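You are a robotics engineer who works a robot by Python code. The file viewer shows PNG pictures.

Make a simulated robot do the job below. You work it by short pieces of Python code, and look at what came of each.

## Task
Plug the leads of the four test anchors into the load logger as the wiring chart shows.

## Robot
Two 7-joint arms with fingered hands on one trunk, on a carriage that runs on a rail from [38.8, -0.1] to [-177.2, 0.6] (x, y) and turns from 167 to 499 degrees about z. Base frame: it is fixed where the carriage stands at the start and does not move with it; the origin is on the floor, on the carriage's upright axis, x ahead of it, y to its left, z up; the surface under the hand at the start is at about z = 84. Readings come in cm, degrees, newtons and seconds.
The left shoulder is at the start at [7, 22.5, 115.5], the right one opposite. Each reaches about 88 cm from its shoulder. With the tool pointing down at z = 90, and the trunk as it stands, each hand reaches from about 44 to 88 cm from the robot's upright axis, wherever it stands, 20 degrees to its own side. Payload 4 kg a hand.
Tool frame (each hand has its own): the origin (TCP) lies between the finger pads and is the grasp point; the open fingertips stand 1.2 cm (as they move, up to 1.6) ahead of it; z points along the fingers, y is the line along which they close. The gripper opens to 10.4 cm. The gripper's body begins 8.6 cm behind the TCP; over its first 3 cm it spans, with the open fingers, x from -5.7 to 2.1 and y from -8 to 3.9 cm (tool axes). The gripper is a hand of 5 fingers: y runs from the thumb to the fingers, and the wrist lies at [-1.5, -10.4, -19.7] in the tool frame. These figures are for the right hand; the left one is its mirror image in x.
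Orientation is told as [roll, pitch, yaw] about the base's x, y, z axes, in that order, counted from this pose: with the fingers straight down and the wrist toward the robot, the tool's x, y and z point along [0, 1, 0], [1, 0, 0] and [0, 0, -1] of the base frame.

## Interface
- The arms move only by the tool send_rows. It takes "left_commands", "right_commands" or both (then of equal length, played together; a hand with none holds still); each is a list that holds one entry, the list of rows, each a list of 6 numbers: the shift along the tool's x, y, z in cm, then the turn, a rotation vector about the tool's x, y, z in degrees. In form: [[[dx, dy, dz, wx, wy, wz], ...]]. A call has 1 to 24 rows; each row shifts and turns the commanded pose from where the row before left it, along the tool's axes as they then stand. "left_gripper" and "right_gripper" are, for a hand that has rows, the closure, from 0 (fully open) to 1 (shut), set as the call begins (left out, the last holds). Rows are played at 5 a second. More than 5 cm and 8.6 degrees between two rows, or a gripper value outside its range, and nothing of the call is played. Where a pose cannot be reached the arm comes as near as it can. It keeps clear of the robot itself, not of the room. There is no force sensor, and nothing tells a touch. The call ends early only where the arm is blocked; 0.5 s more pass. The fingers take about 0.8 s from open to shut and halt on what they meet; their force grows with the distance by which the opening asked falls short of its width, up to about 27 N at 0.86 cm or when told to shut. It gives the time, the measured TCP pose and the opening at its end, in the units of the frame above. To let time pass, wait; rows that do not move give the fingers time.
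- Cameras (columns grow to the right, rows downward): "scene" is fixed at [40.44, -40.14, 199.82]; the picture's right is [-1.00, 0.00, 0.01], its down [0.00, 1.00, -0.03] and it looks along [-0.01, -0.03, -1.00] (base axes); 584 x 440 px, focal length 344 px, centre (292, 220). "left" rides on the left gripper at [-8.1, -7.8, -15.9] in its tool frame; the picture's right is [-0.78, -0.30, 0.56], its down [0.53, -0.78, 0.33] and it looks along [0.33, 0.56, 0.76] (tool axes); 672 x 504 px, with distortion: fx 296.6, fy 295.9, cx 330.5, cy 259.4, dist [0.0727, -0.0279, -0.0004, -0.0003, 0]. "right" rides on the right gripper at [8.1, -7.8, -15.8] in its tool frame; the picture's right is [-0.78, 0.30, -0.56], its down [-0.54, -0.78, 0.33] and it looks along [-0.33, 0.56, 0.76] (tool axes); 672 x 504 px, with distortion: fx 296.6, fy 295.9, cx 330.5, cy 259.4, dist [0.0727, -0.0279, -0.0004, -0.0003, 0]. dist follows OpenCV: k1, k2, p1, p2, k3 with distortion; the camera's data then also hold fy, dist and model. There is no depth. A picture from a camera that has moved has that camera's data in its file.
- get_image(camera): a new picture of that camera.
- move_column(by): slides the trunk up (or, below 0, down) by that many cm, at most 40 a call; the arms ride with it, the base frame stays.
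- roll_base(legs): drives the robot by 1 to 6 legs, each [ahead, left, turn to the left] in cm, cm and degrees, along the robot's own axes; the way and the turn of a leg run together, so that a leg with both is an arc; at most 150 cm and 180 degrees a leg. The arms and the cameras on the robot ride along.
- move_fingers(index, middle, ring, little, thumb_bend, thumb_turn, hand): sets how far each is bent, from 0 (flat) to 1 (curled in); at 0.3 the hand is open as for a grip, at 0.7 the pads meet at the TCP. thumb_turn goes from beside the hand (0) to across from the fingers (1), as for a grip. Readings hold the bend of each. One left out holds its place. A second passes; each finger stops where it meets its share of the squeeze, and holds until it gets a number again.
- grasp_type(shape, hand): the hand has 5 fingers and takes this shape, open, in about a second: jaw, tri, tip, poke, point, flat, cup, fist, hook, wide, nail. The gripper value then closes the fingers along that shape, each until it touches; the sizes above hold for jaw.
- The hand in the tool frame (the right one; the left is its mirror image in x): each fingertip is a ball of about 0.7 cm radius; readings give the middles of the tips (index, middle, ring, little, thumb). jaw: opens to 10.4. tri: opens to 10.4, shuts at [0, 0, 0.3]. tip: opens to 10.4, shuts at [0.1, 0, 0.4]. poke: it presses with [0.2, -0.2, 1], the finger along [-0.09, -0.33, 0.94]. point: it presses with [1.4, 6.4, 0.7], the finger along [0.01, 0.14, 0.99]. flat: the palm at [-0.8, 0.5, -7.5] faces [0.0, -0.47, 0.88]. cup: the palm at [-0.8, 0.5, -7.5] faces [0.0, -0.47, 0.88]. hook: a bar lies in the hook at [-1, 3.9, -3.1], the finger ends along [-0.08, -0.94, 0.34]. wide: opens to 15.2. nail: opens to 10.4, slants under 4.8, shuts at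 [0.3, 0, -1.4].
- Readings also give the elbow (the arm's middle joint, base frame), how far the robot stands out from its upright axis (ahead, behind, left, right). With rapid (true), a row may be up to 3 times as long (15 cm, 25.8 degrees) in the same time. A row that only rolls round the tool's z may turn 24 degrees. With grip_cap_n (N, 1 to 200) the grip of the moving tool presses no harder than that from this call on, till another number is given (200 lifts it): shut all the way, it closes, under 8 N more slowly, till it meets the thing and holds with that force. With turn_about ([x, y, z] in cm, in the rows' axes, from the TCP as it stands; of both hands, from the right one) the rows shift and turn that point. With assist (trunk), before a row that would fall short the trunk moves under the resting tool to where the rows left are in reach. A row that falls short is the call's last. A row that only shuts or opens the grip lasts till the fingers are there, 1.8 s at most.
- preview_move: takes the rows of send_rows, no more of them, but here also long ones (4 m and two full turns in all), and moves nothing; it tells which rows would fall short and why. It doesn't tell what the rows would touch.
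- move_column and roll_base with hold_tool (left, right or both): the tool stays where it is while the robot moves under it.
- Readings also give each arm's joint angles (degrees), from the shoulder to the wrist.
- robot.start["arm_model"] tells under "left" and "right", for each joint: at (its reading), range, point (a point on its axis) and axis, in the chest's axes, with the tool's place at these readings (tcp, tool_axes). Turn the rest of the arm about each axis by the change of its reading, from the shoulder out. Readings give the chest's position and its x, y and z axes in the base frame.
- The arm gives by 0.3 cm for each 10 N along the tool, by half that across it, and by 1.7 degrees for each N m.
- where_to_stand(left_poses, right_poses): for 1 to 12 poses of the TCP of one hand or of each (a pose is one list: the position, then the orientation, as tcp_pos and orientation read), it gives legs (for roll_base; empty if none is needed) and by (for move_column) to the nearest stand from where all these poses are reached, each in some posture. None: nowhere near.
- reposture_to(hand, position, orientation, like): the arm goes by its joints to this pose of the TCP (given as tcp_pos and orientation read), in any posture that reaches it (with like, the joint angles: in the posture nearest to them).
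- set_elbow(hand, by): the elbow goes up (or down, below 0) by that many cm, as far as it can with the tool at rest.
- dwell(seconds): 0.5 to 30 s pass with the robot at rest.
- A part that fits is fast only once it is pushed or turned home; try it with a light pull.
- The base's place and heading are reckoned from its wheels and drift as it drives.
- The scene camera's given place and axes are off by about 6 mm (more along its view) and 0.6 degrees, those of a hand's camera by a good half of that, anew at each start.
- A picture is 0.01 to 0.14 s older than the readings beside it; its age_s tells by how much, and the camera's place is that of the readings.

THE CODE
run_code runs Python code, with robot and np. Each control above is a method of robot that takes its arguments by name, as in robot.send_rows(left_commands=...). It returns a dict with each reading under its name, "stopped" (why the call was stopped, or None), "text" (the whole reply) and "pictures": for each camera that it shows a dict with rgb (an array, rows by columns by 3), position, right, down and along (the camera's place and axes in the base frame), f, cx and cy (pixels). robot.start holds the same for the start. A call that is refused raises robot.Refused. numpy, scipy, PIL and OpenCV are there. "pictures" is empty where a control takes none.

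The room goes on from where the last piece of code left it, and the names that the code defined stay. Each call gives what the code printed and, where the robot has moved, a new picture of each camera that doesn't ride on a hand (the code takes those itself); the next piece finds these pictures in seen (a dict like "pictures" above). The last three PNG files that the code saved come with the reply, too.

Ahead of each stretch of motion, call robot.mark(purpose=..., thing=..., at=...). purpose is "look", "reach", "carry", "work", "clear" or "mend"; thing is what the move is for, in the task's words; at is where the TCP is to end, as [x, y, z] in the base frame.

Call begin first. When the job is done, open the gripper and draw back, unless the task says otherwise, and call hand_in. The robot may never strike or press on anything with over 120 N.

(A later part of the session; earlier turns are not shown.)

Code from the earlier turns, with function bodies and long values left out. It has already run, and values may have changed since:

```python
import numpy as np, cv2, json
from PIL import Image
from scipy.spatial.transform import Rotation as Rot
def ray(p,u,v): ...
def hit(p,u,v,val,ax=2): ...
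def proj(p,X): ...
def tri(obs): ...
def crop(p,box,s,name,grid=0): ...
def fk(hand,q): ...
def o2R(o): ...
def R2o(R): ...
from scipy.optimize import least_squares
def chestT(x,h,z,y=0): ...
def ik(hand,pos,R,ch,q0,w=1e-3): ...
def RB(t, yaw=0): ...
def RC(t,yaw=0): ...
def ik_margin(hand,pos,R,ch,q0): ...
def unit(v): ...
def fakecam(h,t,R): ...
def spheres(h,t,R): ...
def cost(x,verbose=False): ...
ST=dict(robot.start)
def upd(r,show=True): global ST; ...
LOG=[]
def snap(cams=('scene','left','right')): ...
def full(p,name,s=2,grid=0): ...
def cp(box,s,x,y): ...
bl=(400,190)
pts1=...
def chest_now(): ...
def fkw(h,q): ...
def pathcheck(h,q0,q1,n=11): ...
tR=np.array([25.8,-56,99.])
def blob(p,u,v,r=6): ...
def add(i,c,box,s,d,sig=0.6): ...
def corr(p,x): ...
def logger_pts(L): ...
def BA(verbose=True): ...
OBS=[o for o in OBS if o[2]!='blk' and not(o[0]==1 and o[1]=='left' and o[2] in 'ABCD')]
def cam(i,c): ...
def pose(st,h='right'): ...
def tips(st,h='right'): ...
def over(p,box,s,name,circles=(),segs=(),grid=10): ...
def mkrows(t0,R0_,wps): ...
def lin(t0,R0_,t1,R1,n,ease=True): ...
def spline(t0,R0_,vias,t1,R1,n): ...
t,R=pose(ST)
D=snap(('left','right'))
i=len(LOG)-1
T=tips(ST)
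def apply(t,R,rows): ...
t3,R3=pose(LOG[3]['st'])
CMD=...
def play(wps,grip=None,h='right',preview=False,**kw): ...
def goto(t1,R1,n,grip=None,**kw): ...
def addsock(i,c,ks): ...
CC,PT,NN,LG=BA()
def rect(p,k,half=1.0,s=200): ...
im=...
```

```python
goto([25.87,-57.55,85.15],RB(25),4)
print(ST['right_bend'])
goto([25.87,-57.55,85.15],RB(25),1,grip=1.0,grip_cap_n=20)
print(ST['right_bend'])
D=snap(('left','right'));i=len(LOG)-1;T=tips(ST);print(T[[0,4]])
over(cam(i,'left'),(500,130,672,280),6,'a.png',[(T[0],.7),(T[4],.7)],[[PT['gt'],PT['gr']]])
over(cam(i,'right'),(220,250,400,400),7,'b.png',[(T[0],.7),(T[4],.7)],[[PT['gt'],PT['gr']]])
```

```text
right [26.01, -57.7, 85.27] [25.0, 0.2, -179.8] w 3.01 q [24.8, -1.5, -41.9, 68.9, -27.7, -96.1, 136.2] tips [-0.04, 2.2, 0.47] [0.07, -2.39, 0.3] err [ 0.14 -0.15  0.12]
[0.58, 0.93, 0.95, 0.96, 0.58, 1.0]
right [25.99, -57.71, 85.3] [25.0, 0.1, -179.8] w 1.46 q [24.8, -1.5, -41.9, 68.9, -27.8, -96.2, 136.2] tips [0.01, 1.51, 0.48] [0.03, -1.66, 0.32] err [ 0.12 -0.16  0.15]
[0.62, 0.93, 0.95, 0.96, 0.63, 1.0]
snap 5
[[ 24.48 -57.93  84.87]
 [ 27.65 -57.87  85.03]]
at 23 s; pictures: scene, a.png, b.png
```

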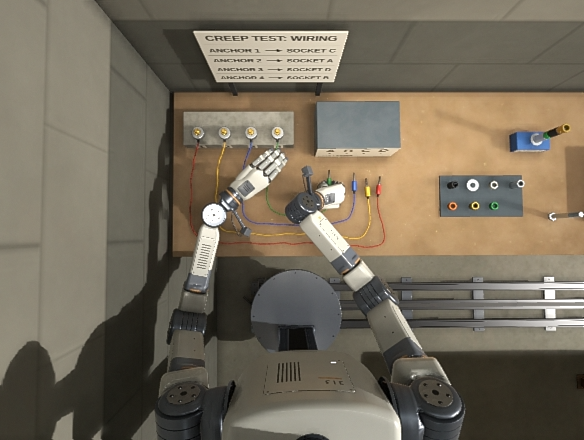

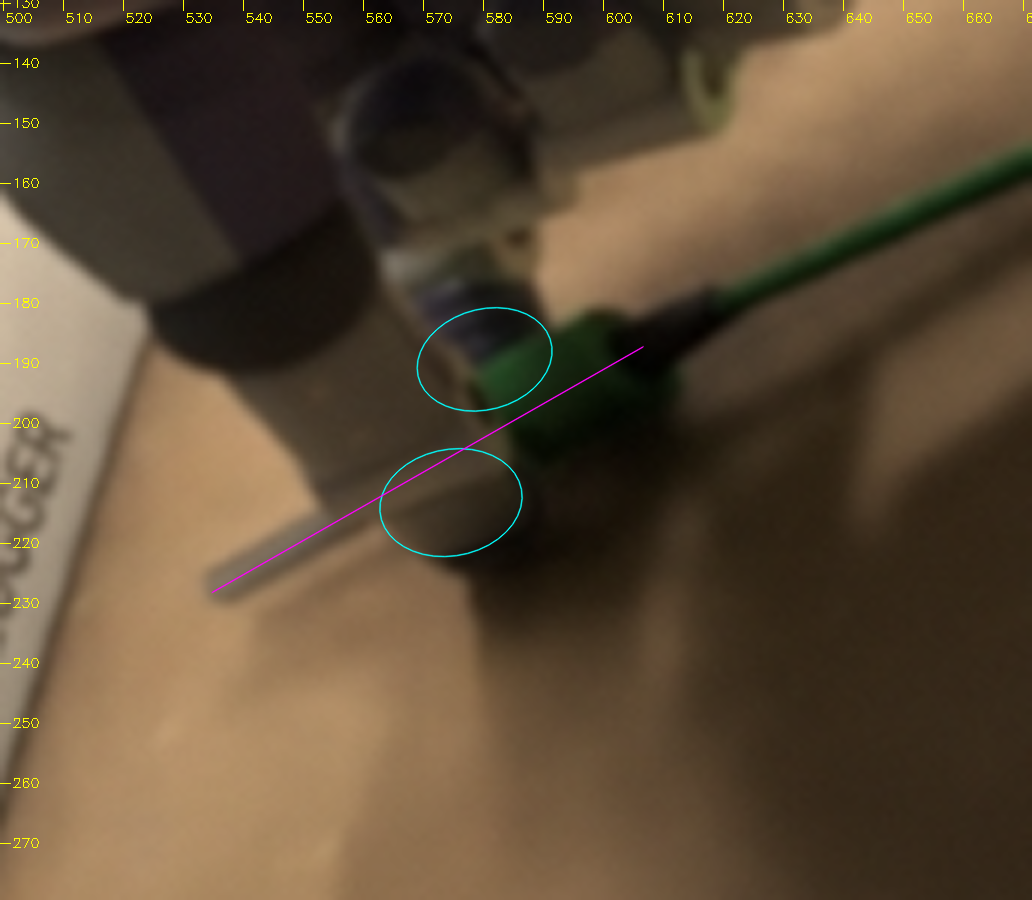

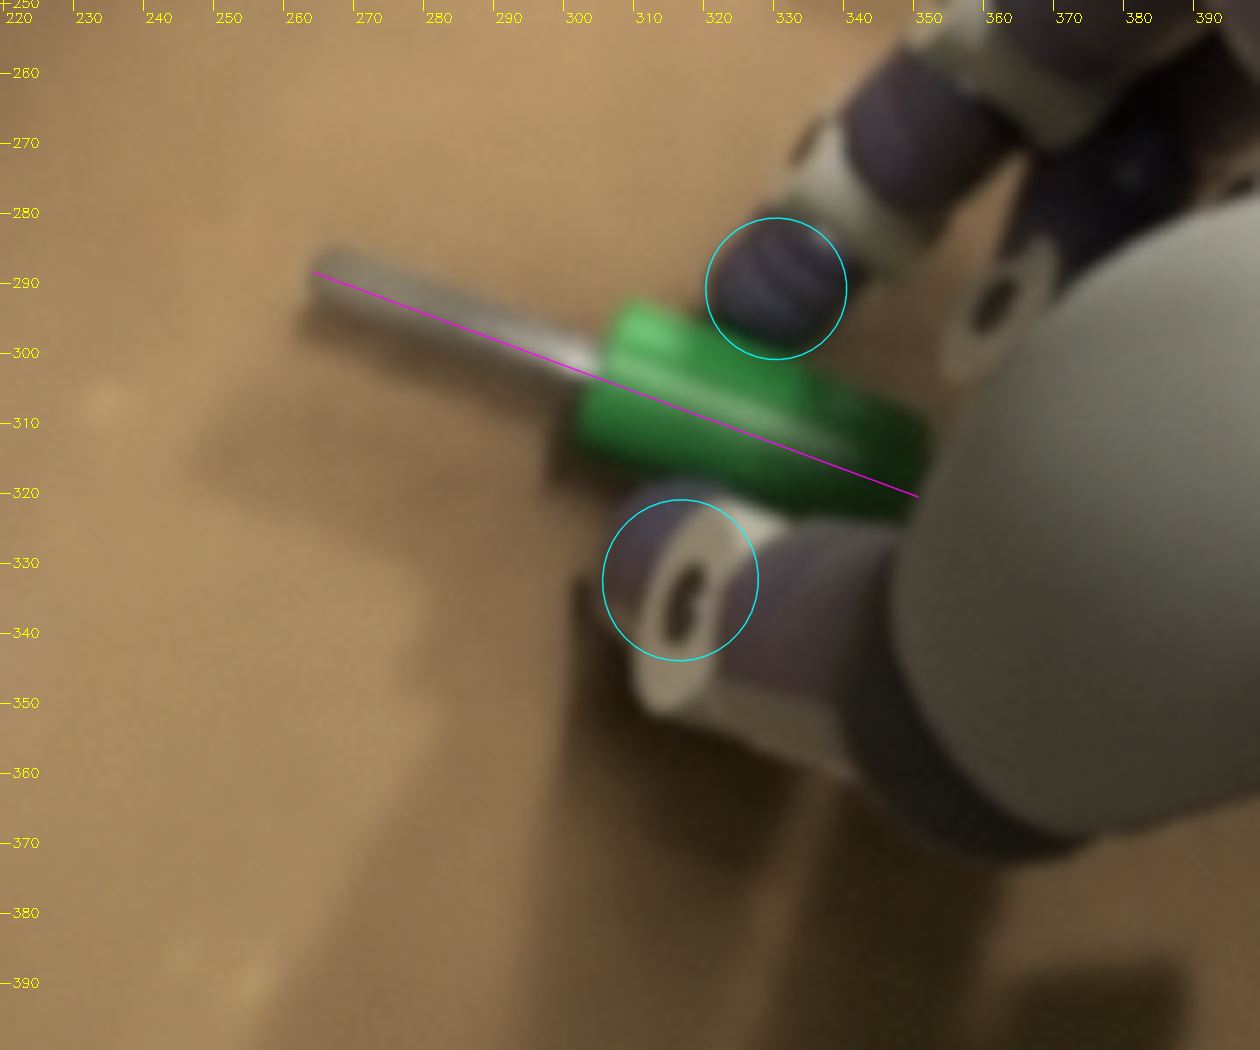

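```python
robot.mark(purpose='carry',thing='plug of anchor 4 (green lead) to socket B',at=[20.5,-60.7,89.4])
goto([25.87,-57.55,86.7],RB(25),3)
if ST['right_gripper_width']>1.1:
    t,R=CMD['right'];play(spline(t,R,[[24.3,-58.2,88.6]],np.array([20.5,-60.7,89.4]),RB(25),7))
D=snap(('left','right'));i=len(LOG)-1;T=tips(ST);print(T[[0,4]])
over(cam(i,'left'),(440,110,600,240),7,'a.png',[(T[0],.7),(T[4],.7)])
over(cam(i,'right'),(220,250,400,400),7,'b.png',[(T[0],.7),(T[4],.7)]);full(D['right'],'c.png')
```

```text
right [25.86, -57.54, 86.73] [25.0, 0.2, -179.8] w 0.86 q [25.3, -0.6, -42.6, 71.5, -26.6, -98.5, 135.5] tips [0.13, 0.99, 0.43] [0.04, -1.51, 0.34] err [-0.01  0.01  0.03]
snap 6
[[ 24.87 -57.84  86.39]
 [ 27.37 -57.71  86.44]]
at 24 s; pictures: scene, a.png, b.png, c.png
```

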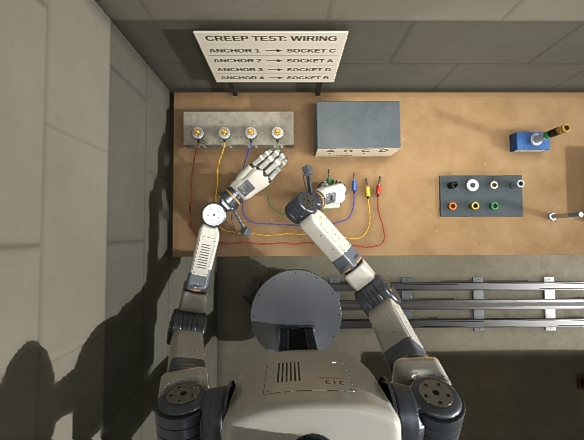

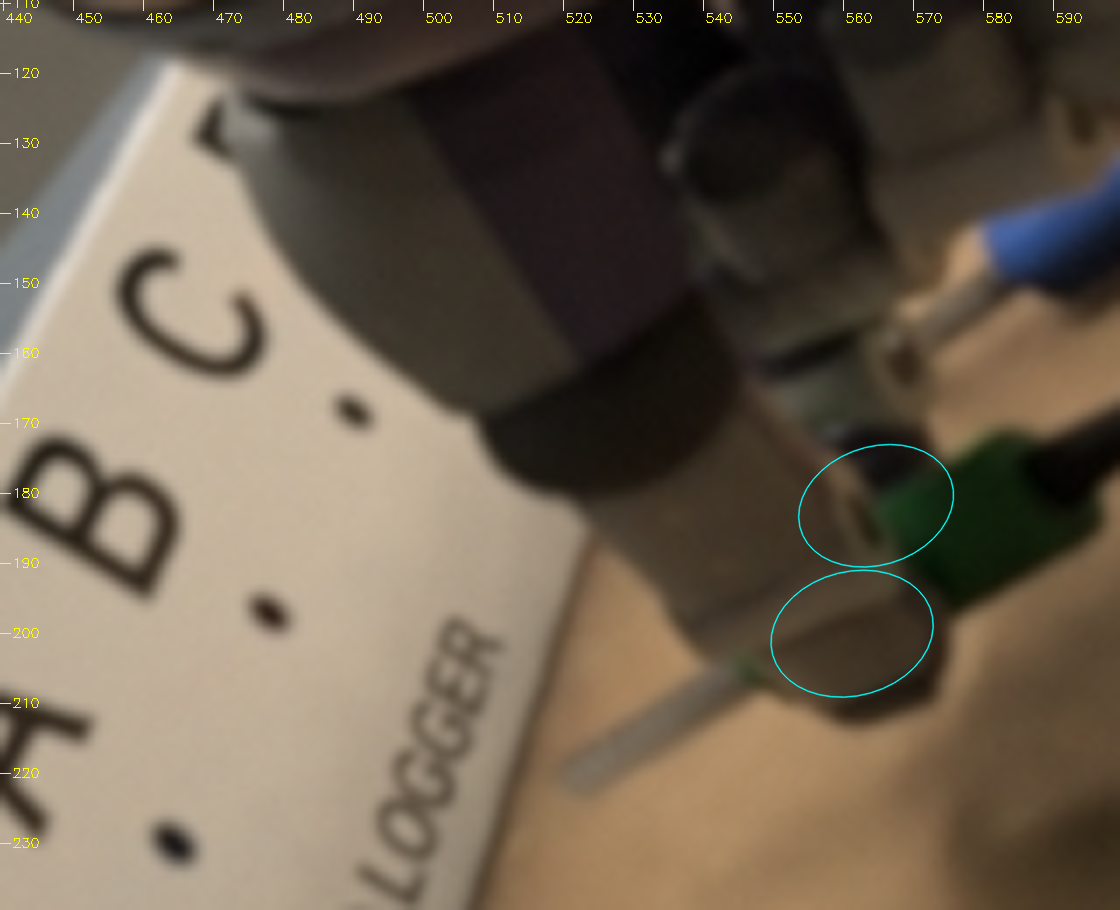

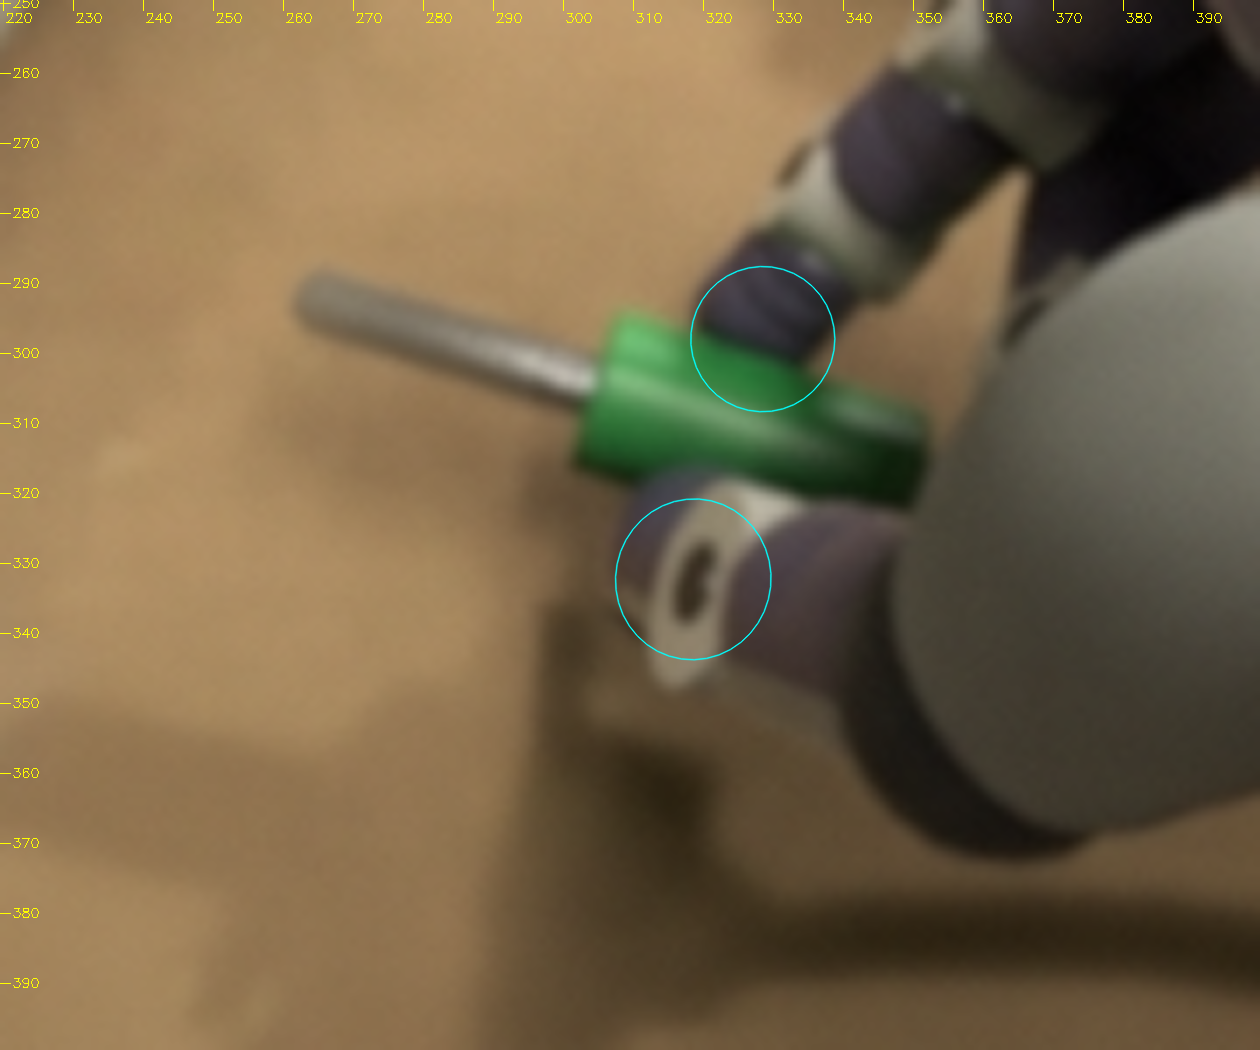

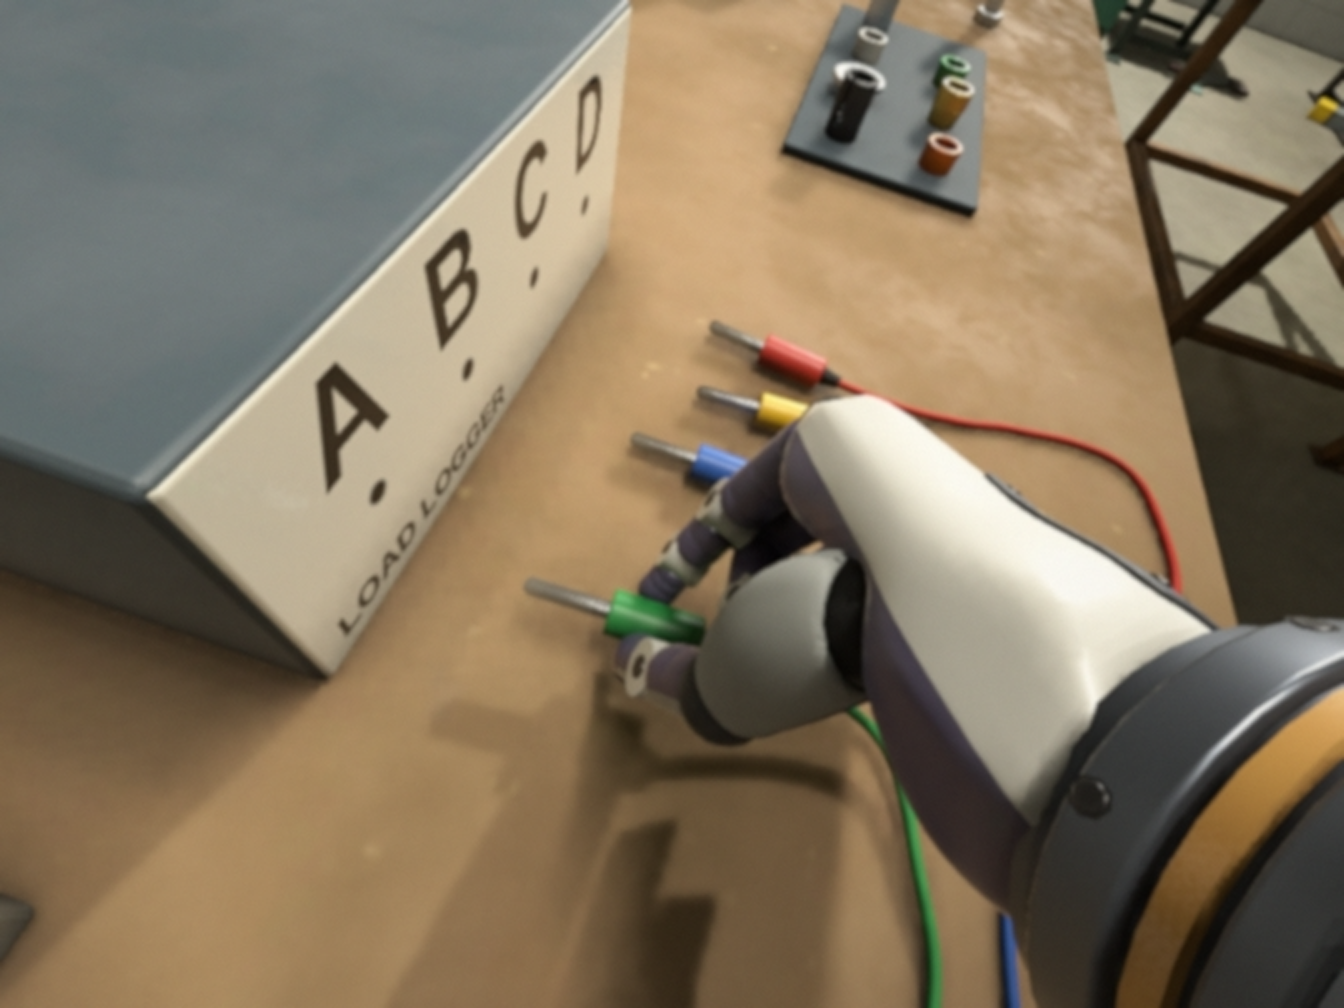

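```python
from scipy.ndimage import map_coordinates,gaussian_filter1d
DIM=dict(rp=0.29,Lp=2.75,rb=0.69,Lb=6.22)
def axis(x): # from tip toward rear; x[3]=yaw, x[4]=pitch (deg): pin points to (sin yaw,-cos yaw, sin pitch)
    a,b=np.radians(x[3:5]);return -np.array([np.sin(a)*np.cos(b),-np.cos(a)*np.cos(b),np.sin(b)])
def sil(p,x,spec,dim=None):
    dim=dim or DIM;d=axis(x);tip=x[:3];v=p['position']-tip;n=unit(np.cross(d,v));
    if n[2]*1+(-n[0])*0.5<0: n=-n   # +1 side = up / far side
    X=[];N=[]
    for kind,side,s0,s1 in spec:
        if kind=='tip':
            e=unit(np.cross(n,unit(v)));e=e if e@d<0 else -e
            c=tip+d*dim['rp']
            for a in(-.3,0,.3):
                w=e*np.cos(a)+n*np.sin(a);X.append(c+dim['rp']*w);N.append(w)
        else:
            r=dim['rp'] if kind=='pin' else dim['rb']
            for s in np.arange(s0,s1+1e-6,0.15): X.append(tip+d*s+side*r*n);N.append(side*n)
    X=np.array(X);N=np.array(N);uv=proj(p,X);
    tang=proj(p,X+0.05*np.cross(N,(p['position']-X)/np.linalg.norm(p['position']-X,axis=1)[:,None]))-uv;tang/=np.linalg.norm(tang,axis=1)[:,None]
    return uv,np.c_[-tang[:,1],tang[:,0]]
def edges(p,uv,nn,w):
    im=p['rgb'].astype(float);ts=np.arange(-w-1,w+1.01,0.1);out=[];wt=[]
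    for q,n in zip(uv,nn):
        pr=0
        for o in(-.8,0,.8):
            pts=q+ts[:,None]*n+o*np.array([n[1],-n[0]]);pr=pr+np.stack([map_coordinates(im[...,c],[pts[:,1],pts[:,0]],order=1,mode='nearest') for c in range(3)],1)/3
        g=np.linalg.norm(gaussian_filter1d(pr,5,axis=0,order=1,mode='nearest'),axis=1)*10;j=10+np.argmax(g[10:-10]*np.exp(-(ts[10:-10]/(1.6*w))**2))
        out.append(q+ts[j]*n);wt.append(min(1,g[j]/18) if 10<j<len(ts)-11 else 0)
    return np.array(out),np.array(wt)
SPEC=dict(left=[('pin',1,.45,2.1),('pin',-1,.45,2.1),('tip',0,0,0)],
          right=[('pin',1,.45,2.5),('pin',-1,.45,2.5),('tip',0,0,0),('body',1,2.95,3.4),('body',-1,2.95,3.3),('body',1,5.2,5.8)])
def fitplug(cams,x0,spec=None,ws=(3,2,1.5,1.5),free=False):
    spec=spec or SPEC;x=np.r_[np.array(x0,float)[:5],DIM['rp'],DIM['rp']]
    dm=lambda x,j:dict(DIM,rp=x[5+j])
    for w in ws:
        E={}
        for j,(c,p) in enumerate(cams.items()):
            uv,nn=sil(p,x,spec[c],dm(x,j));e,wt=edges(p,uv,nn,w);E[c]=(e,nn,wt)
        def f(x): return np.r_[np.concatenate([((sil(p,x,spec[c],dm(x,j))[0]-E[c][0])*E[c][1]).sum(1)*E[c][2] for j,(c,p) in enumerate(cams.items())]),(x[5:]-DIM['rp'])*20]
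        s=least_squares(f,x,loss='soft_l1',f_scale=0.3);x=s.x
    print('plug',x,'rms',np.sqrt((s.fun**2).mean()).round(2));return x,E
def plugsegs(p,x):
    d=axis(x);tip=x[:3];n=unit(np.cross(d,p['position']-tip));m=np.cross(d,n);th=np.linspace(0,2*np.pi,30);S=[]
    for r,a,b in[(DIM['rp'],0.15,DIM['Lp']),(DIM['rb'],DIM['Lp'],DIM['Lb'])]:
        for sd in(1,-1): S.append([tip+d*a+sd*r*n,tip+d*b+sd*r*n])
    for s_ in(DIM['Lp'],DIM['Lb']): S.append(tip+d*s_+DIM['rb']*(np.outer(np.cos(th),n)+np.outer(np.sin(th),m)))
    S.append([tip-0.1*n,tip+0.1*n]);return S
def holeseg(k,r=0.37):
    th=np.linspace(0,2*np.pi,30);return PT[k]+r*np.c_[np.cos(th),0*th,np.sin(th)]
def showplug(cams,x,ks='',s=9,extra=()):
    for c,nm in(('left','a.png'),('right','b.png')):
        p=cams[c];uv=proj(p,[x[:3]-axis(x)*2.2,x[:3]+axis(x)*7]);u0,v0=(uv.min(0)-[12,22]).astype(int);u1,v1=(uv.max(0)+[8,22]).astype(int)
        over(p,(max(u0,0),max(v0,0),min(u1,672),min(v1,504)),s,nm,extra,plugsegs(p,x)+[holeseg(k) for k in ks])
cams={c:cam(6,c) for c in('left','right')}
X,e=tri([(cams['left'],*cp((440,110),7,564,783)),(cams['right'],*cp((220,250),7,293,296))]);print(X,e)
x,E=fitplug(cams,[*X,2,0]);showplug(cams,x)
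t,R=pose(LOG[6]['st']);T=tips(LOG[6]['st']);d=axis(x)
for k in(0,4):
    v=T[k]-x[:3];print('along',v@d,'offset',v-(v@d)*d)
```

```text
[ 26.07 -62.23  86.13] [0.05760084426032558, 0.05760084426032415]
plug [ 25.88 -62.22  85.98  -0.21   0.69   0.31   0.29] rms 0.32
along 4.370245456230478 offset [-1.02  0.01  0.46]
along 4.507278407574912 offset [1.48 0.   0.52]
at 24 s; pictures: a.png, b.png
```

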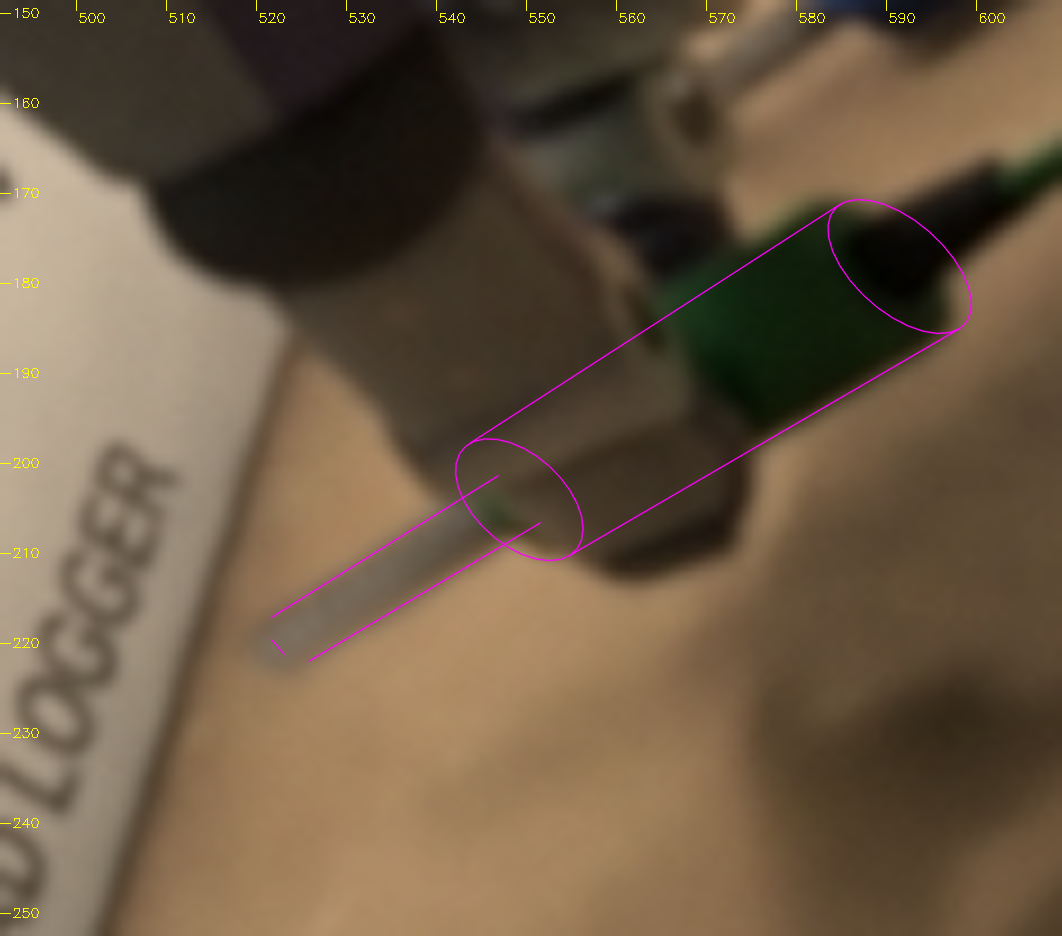

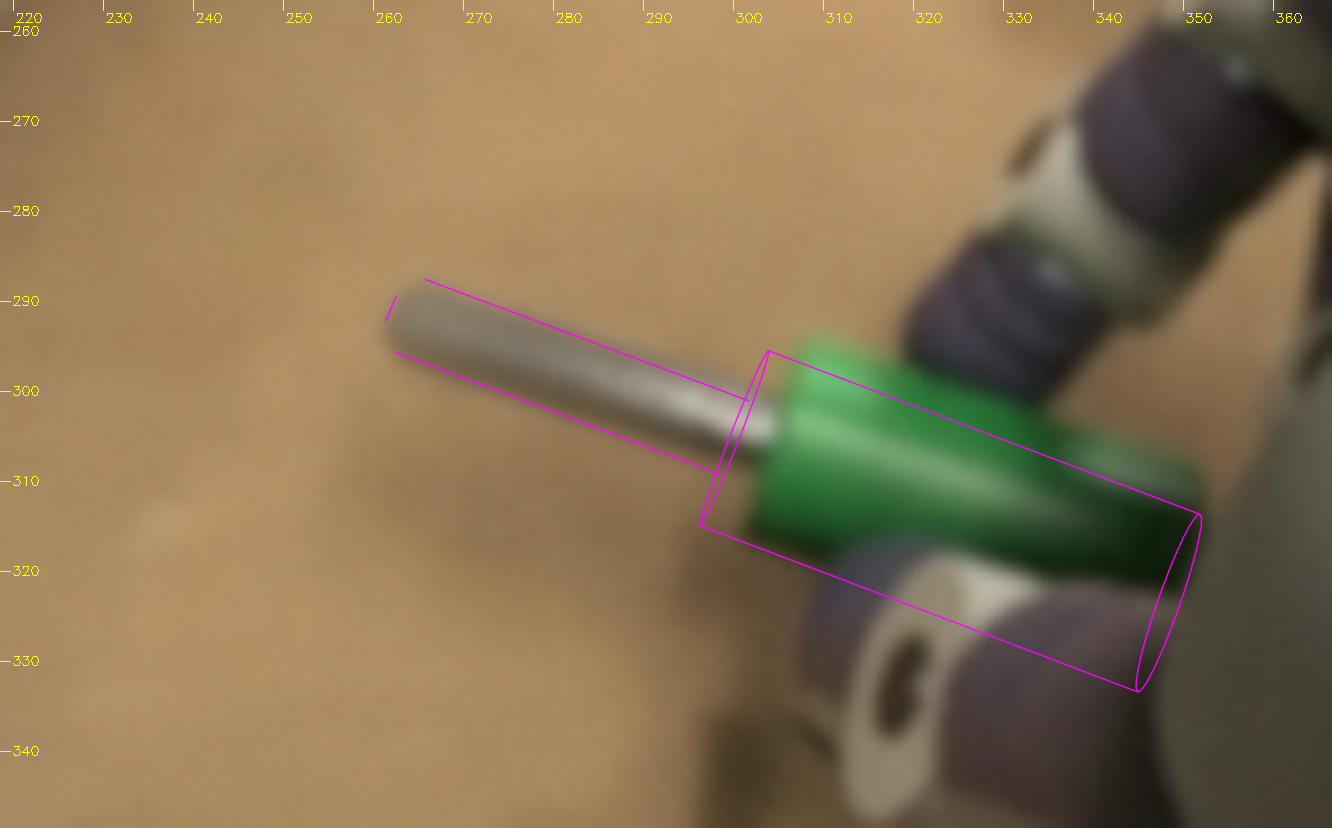

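```python
DIM.update(Lp=3.06,rb=0.75,Lb=6.25,rp=0.3)
def feat(p,lw=0.35):
    im=cv2.GaussianBlur(p['rgb'].astype(np.float32),(0,0),0.5)
    return np.stack([im[...,0]-im[...,2],(im[...,0]-im[...,1])*1.2,lw*im.mean(2)*1.7],-1)
def edges(p,uv,nn,w):
    im=feat(p);ts=np.arange(-w-1,w+1.01,0.1);out=[];wt=[]
    for q,n in zip(uv,nn):
        pr=0
        for o in(-.8,0,.8):
            pts=q+ts[:,None]*n+o*np.array([n[1],-n[0]]);pr=pr+np.stack([map_coordinates(im[...,c],[pts[:,1],pts[:,0]],order=1,mode='nearest') for c in range(3)],1)/3
        g=np.linalg.norm(gaussian_filter1d(pr,4,axis=0,order=1,mode='nearest'),axis=1)*10;j=10+np.argmax(g[10:-10]*np.exp(-(ts[10:-10]/(2.5*w))**2))
        out.append(q+ts[j]*n);wt.append(min(1,g[j]/10) if 10<j<len(ts)-11 else 0)
    return np.array(out),np.array(wt)
SPEC=dict(left=[('pin',1,.45,2.3),('pin',-1,.45,2.3),('tip',0,0,0),('body',1,5.4,6.0),('body',-1,5.3,5.9)],
          right=[('pin',1,.45,2.8),('pin',-1,.45,2.8),('tip',0,0,0),('body',1,3.25,3.75),('body',-1,3.25,3.45),('body',1,5.3,6.0)])
x,E=fitplug(cams,[26.07,-62.23,86.13,4,1]);showplug(cams,x)
def gripinfo(x,st):
    T=tips(st);d=axis(x)
    for k in(0,4):
        v=T[k]-x[:3];print('along',round(v@d,2),'offset',v-(v@d)*d)
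gripinfo(x,LOG[6]['st'])
```

```text
plug [ 25.95 -62.22  86.     3.96   1.83   0.3    0.3 ] rms 0.22
along 4.42 offset [-0.77 -0.04  0.54]
along 4.38 offset [1.72 0.14 0.59]
at 24 s; pictures: a.png, b.png
```

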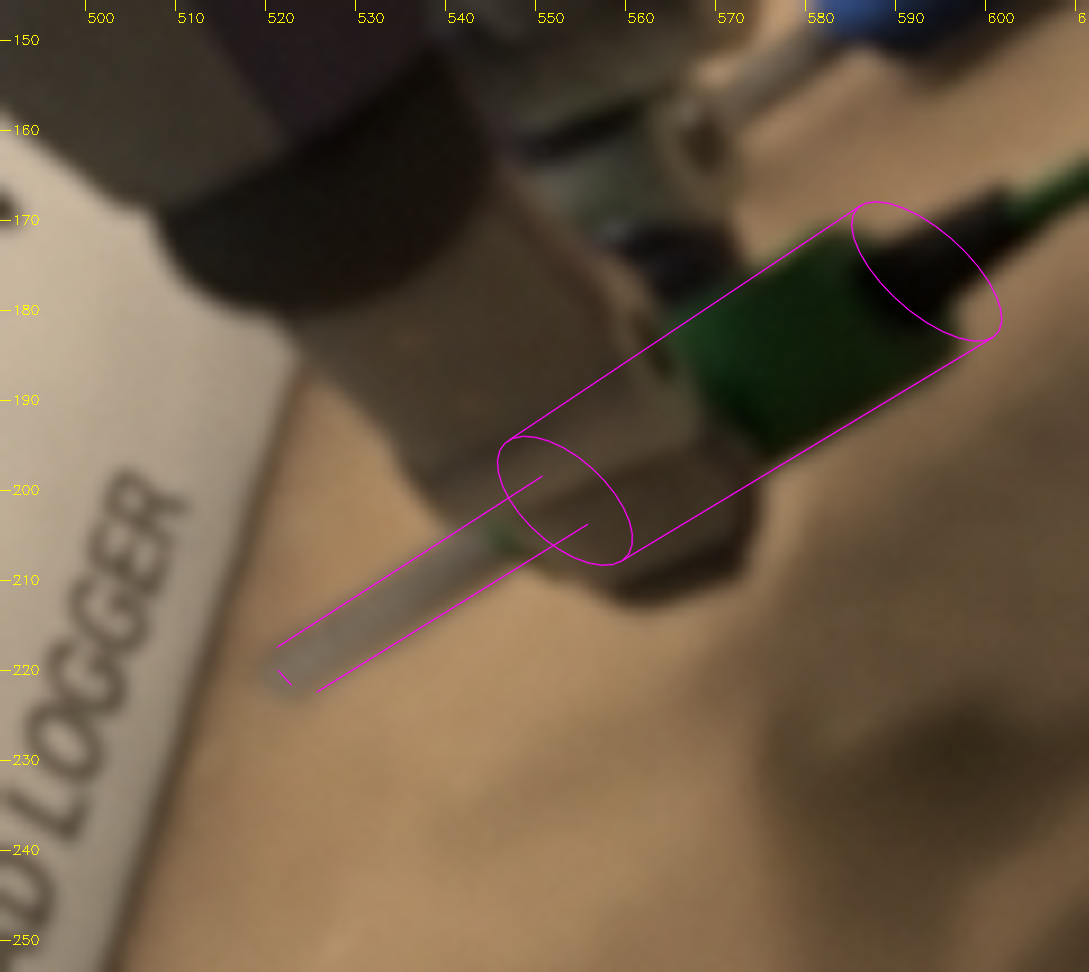

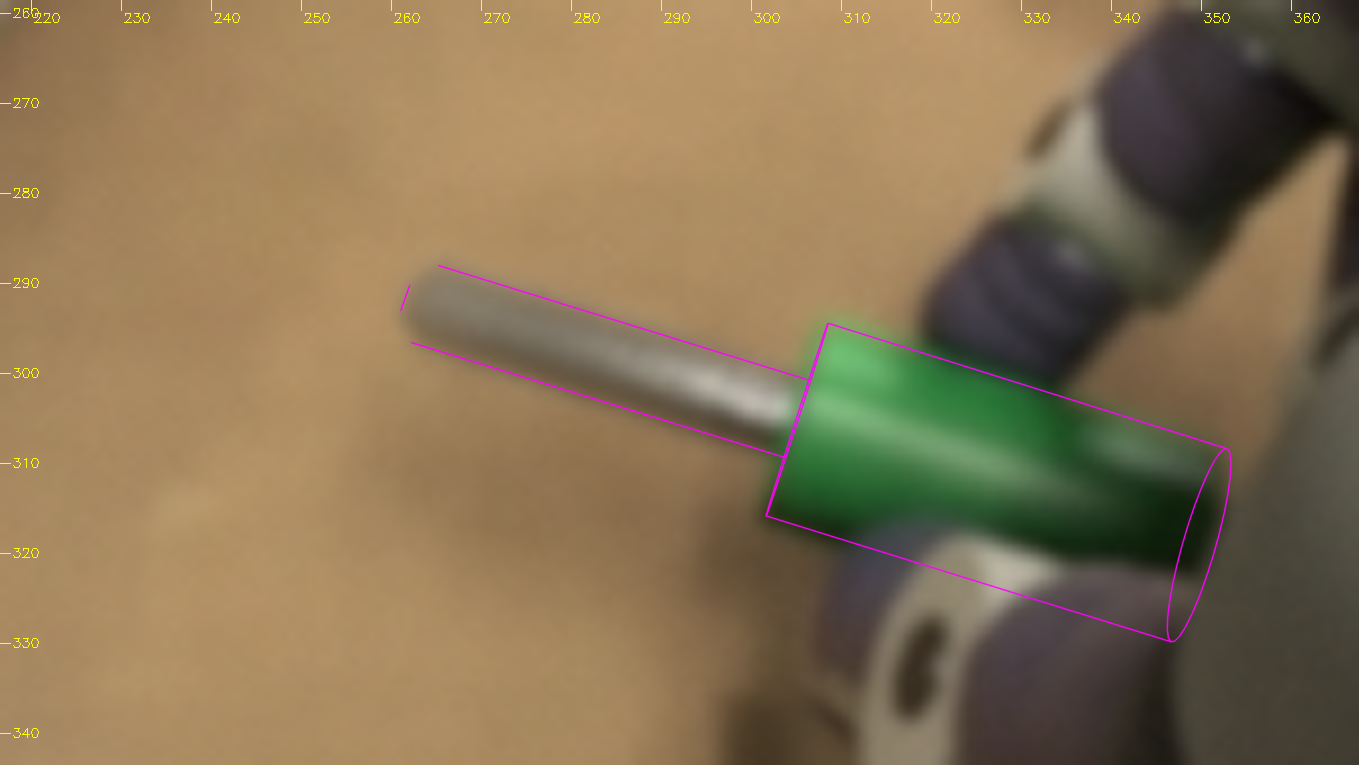

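```python
sp=dict(left=[('pin',1,.45,2.3),('pin',-1,.45,2.3),('tip',0,0,0),('body',1,3.4,5.8)],
          right=[('pin',1,.45,2.8),('tip',0,0,0),('body',1,3.25,5.8),('body',-1,3.25,4)])
cams0=dict(left=cam(3,'left'),right=cam(4,'right'))
x0,E=fitplug(cams0,[25.92,-62.2,84.72,0,0],sp);showplug(cams0,x0)
over(cam(3,'right'),(240,270,350,380),10,'c.png',(),plugsegs(cam(3,'right'),x0))
```

```text
plug [ 25.88 -62.2   84.59   0.15   0.06   0.31   0.29] rms 0.15
at 24 s; pictures: a.png, b.png, c.png
```

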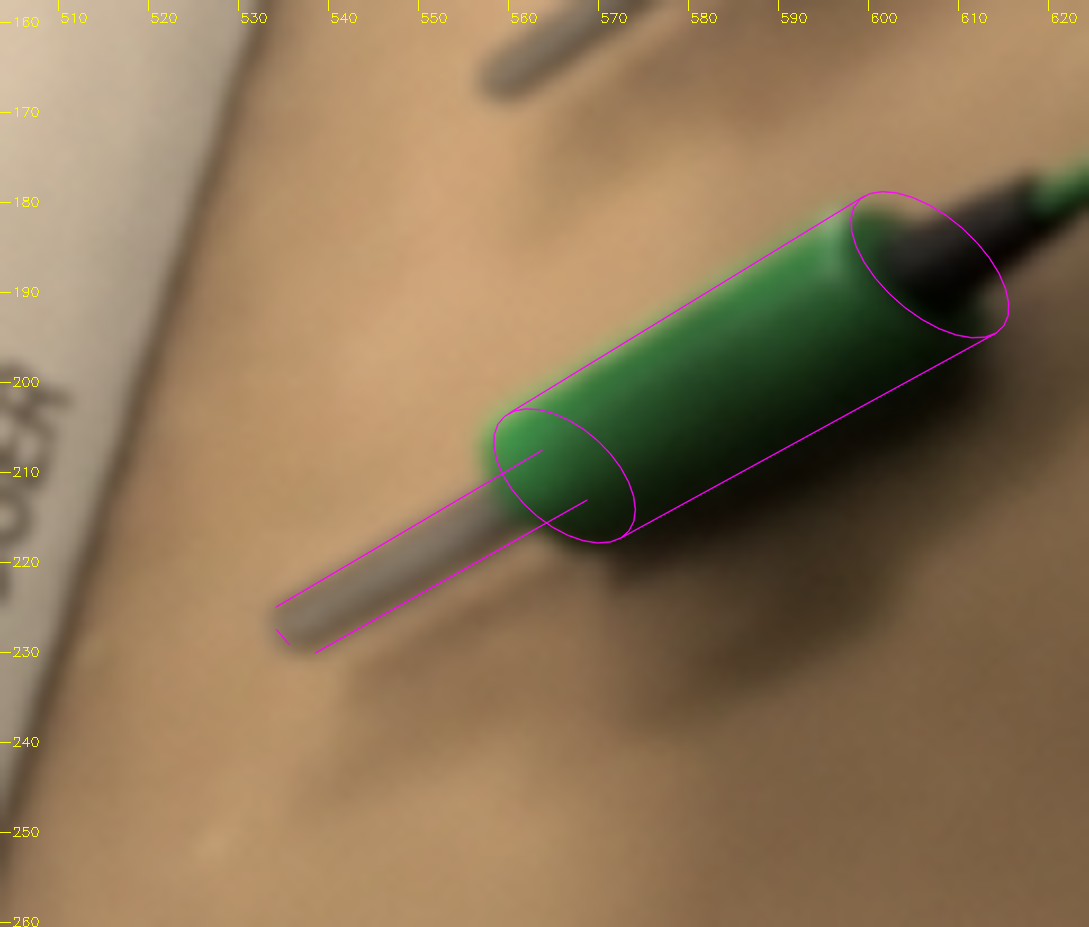

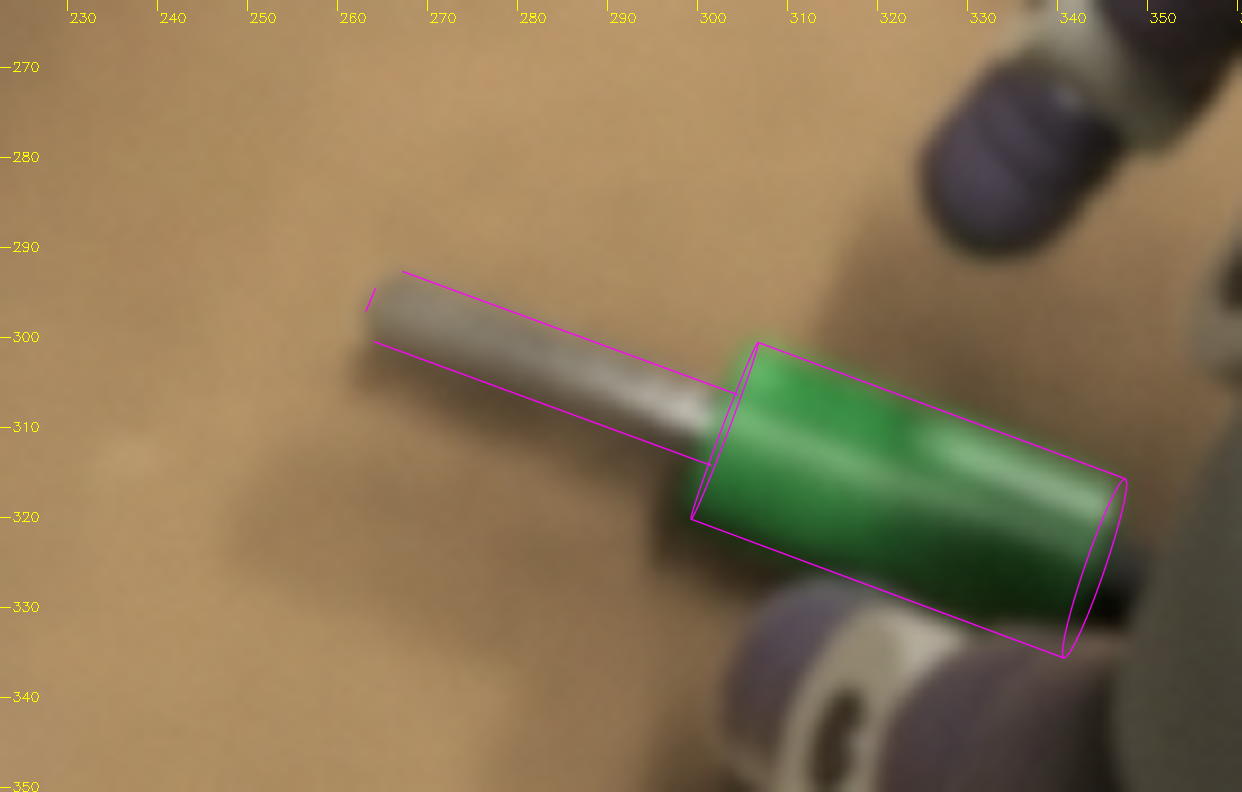

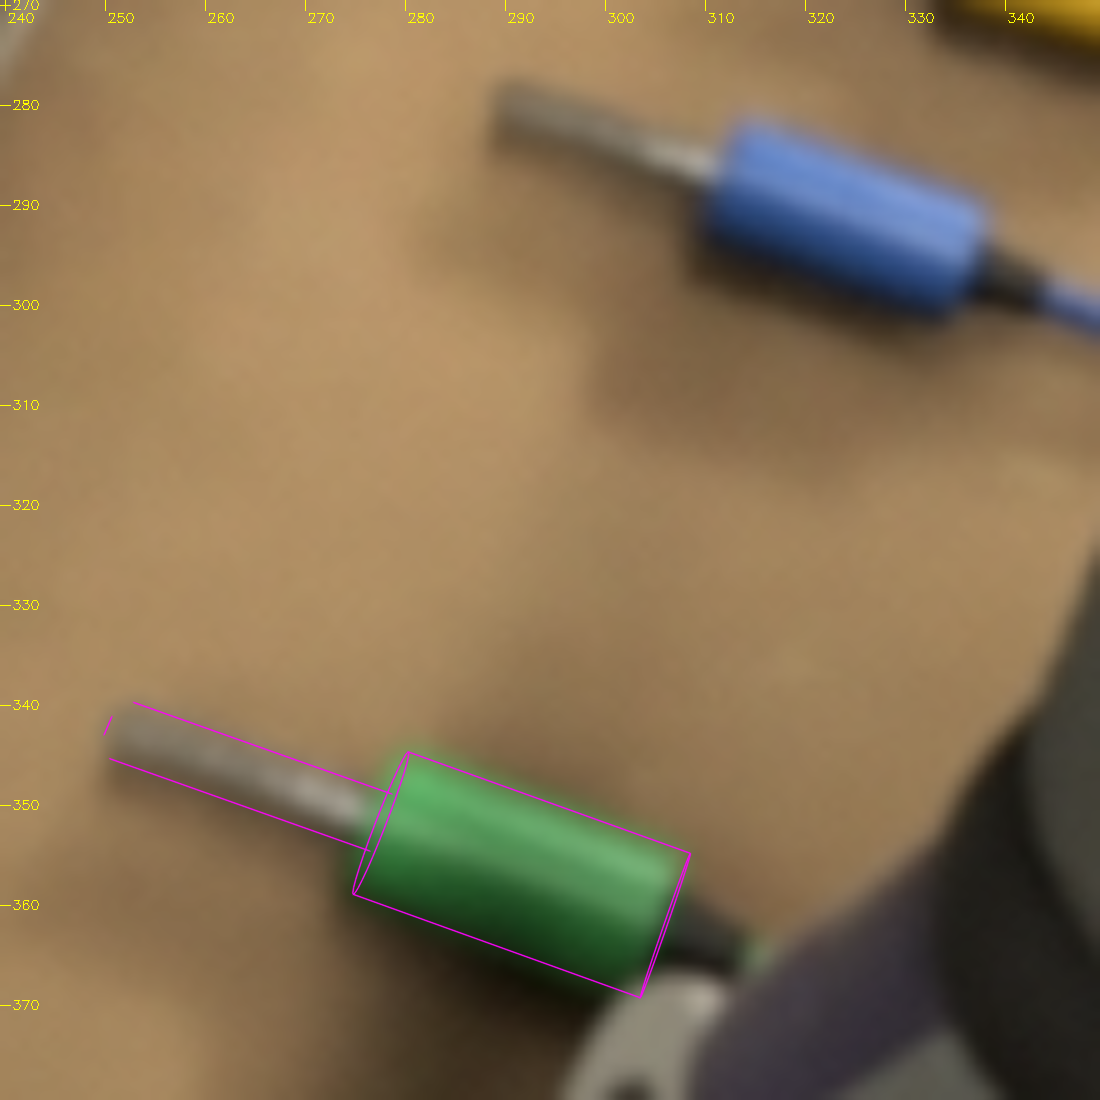

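```python
DIM.update(Lp=2.98,Lb=6.13)
def reg(i,c,ks='ABCD',verbose=True):
    p=corr(LOG[i][c],CC[c]);o=[]
    for k in ks:
        u,v=proj(p,PT[k])[0]
        if not(12<u<660 and 12<v<490): continue
        u2,v2=blob(p,u,v,8);g=p['rgb'].astype(float).mean(2);w=g[int(v2)-8:int(v2)+9,int(u2)-8:int(u2)+9]
        con=np.median(w)-g[int(round(v2)),int(round(u2))]
        if np.hypot(u2-u,v2-v)<4.5 and con>15: o.append((k,u2,v2))
        if verbose: print(c,k,round(u2-u,2),round(v2-v,2),'con',round(con),end=' | ')
    if verbose: print()
    if not o: return p
    f=lambda x:np.r_[np.concatenate([(proj(corr(p,x),PT[k])[0]-[u,v])/0.2 for k,u,v in o]),x/[.06,.06,.06,.15,.15,.15]]
    s=least_squares(f,np.zeros(6),loss='soft_l1');return corr(p,s.x)
for i in(3,4,5,6):
    reg(i,'left','ABC');reg(i,'right')
def aimpose(x,k,gap,st=None,off=(0,0,0)):
    # commanded pose that puts the pin tip 'gap' before socket k, pin along the socket's axis
    ax=axis([0,0,0,LG[3],0]);d=axis(x);w=np.cross(d,ax);dR=Rot.from_rotvec(w/max(np.linalg.norm(w),1e-9)*np.arcsin(np.linalg.norm(w))).as_matrix()
    t,R=CMD['right'];return PT[k]+np.array(off)+ax*gap+dR@(t-x[:3]),dR@R
cams=dict(left=reg(6,'left','ABC',False),right=reg(6,'right',verbose=False))
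x,E=fitplug(cams,x)
t1,R1=aimpose(x,'B',1.5);print(t1,R2o(R1))
t,R=CMD['right'];play(spline(t,R,[[24.0,-58.4,88.7]],t1,R1,8))
D=snap(('left','right'));i=len(LOG)-1
cams=dict(left=reg(i,'left','ABC'),right=reg(i,'right'))
x,E=fitplug(cams,[*(PT['B']+[0,1.5,0]),0,0]);showplug(cams,x,'B');gripinfo(x,ST);print(x[:3]-PT['B']);full(D['right'],'c.png')
```

```text
left A -0.29 0.14 con 153 | left B -0.34 0.16 con 147 | left C -0.29 0.18 con 130 | 
right A 0.76 -0.12 con 86 | right B 0.47 -0.11 con 71 | right C 0.44 -0.15 con 66 | right D 0.25 -0.12 con 48 | 
left A -0.33 0.02 con 148 | left B -0.35 0.05 con 141 | left C -0.3 0.04 con 120 | 
right A 0.02 0.09 con 129 | right B -0.09 -0.27 con 123 | right C -0.02 -0.36 con 102 | right D -0.2 -0.5 con 79 | 
left A -0.34 0.18 con 147 | left B -0.39 0.25 con 140 | left C -0.34 0.24 con 133 | 
right A -0.25 0.23 con 126 | right B -0.31 -0.08 con 126 | right C -0.19 -0.12 con 104 | right D -0.31 -0.11 con 87 | 
left A -0.33 0.04 con 138 | left B -0.37 0.08 con 138 | left C -0.33 0.08 con 121 | 
right A 2.28 -1.93 con 128 | right B 1.57 -1.67 con 119 | right C 1.27 -1.37 con 106 | right D 0.85 -1.32 con 85 | 
plug [ 26.16 -62.22  86.08   3.72   1.62   0.3    0.3 ] rms 0.09
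[ 20.52 -60.62  89.53] [ 23.38  -0.05 176.43]
right [20.44, -60.72, 89.57] [23.6, 0.0, 176.4] w 0.89 q [29.0, 2.5, -37.0, 72.0, -24.0, -100.1, 130.5] tips [0.13, 0.99, 0.43] [0.04, -1.51, 0.34] err [-0.08 -0.1   0.04]
snap 7
left A -0.35 0.07 con 147 | left B -0.38 0.12 con 148 | left C 5.13 -8.15 con 2 | 
right A 2.09 0.23 con 82 | right B 1.32 0.44 con 66 | right C 1.07 0.52 con 50 | right D 0.62 1.07 con 41 | 
plug [ 20.34 -65.33  88.85  -0.58   0.68   0.28   0.3 ] rms 0.28
along 4.37 offset [-0.95  0.01  0.43]
along 4.36 offset [ 1.55 -0.01  0.47]
[-0.18  1.44  0.07]
at 27 s; pictures: scene, a.png, b.png, c.png
```

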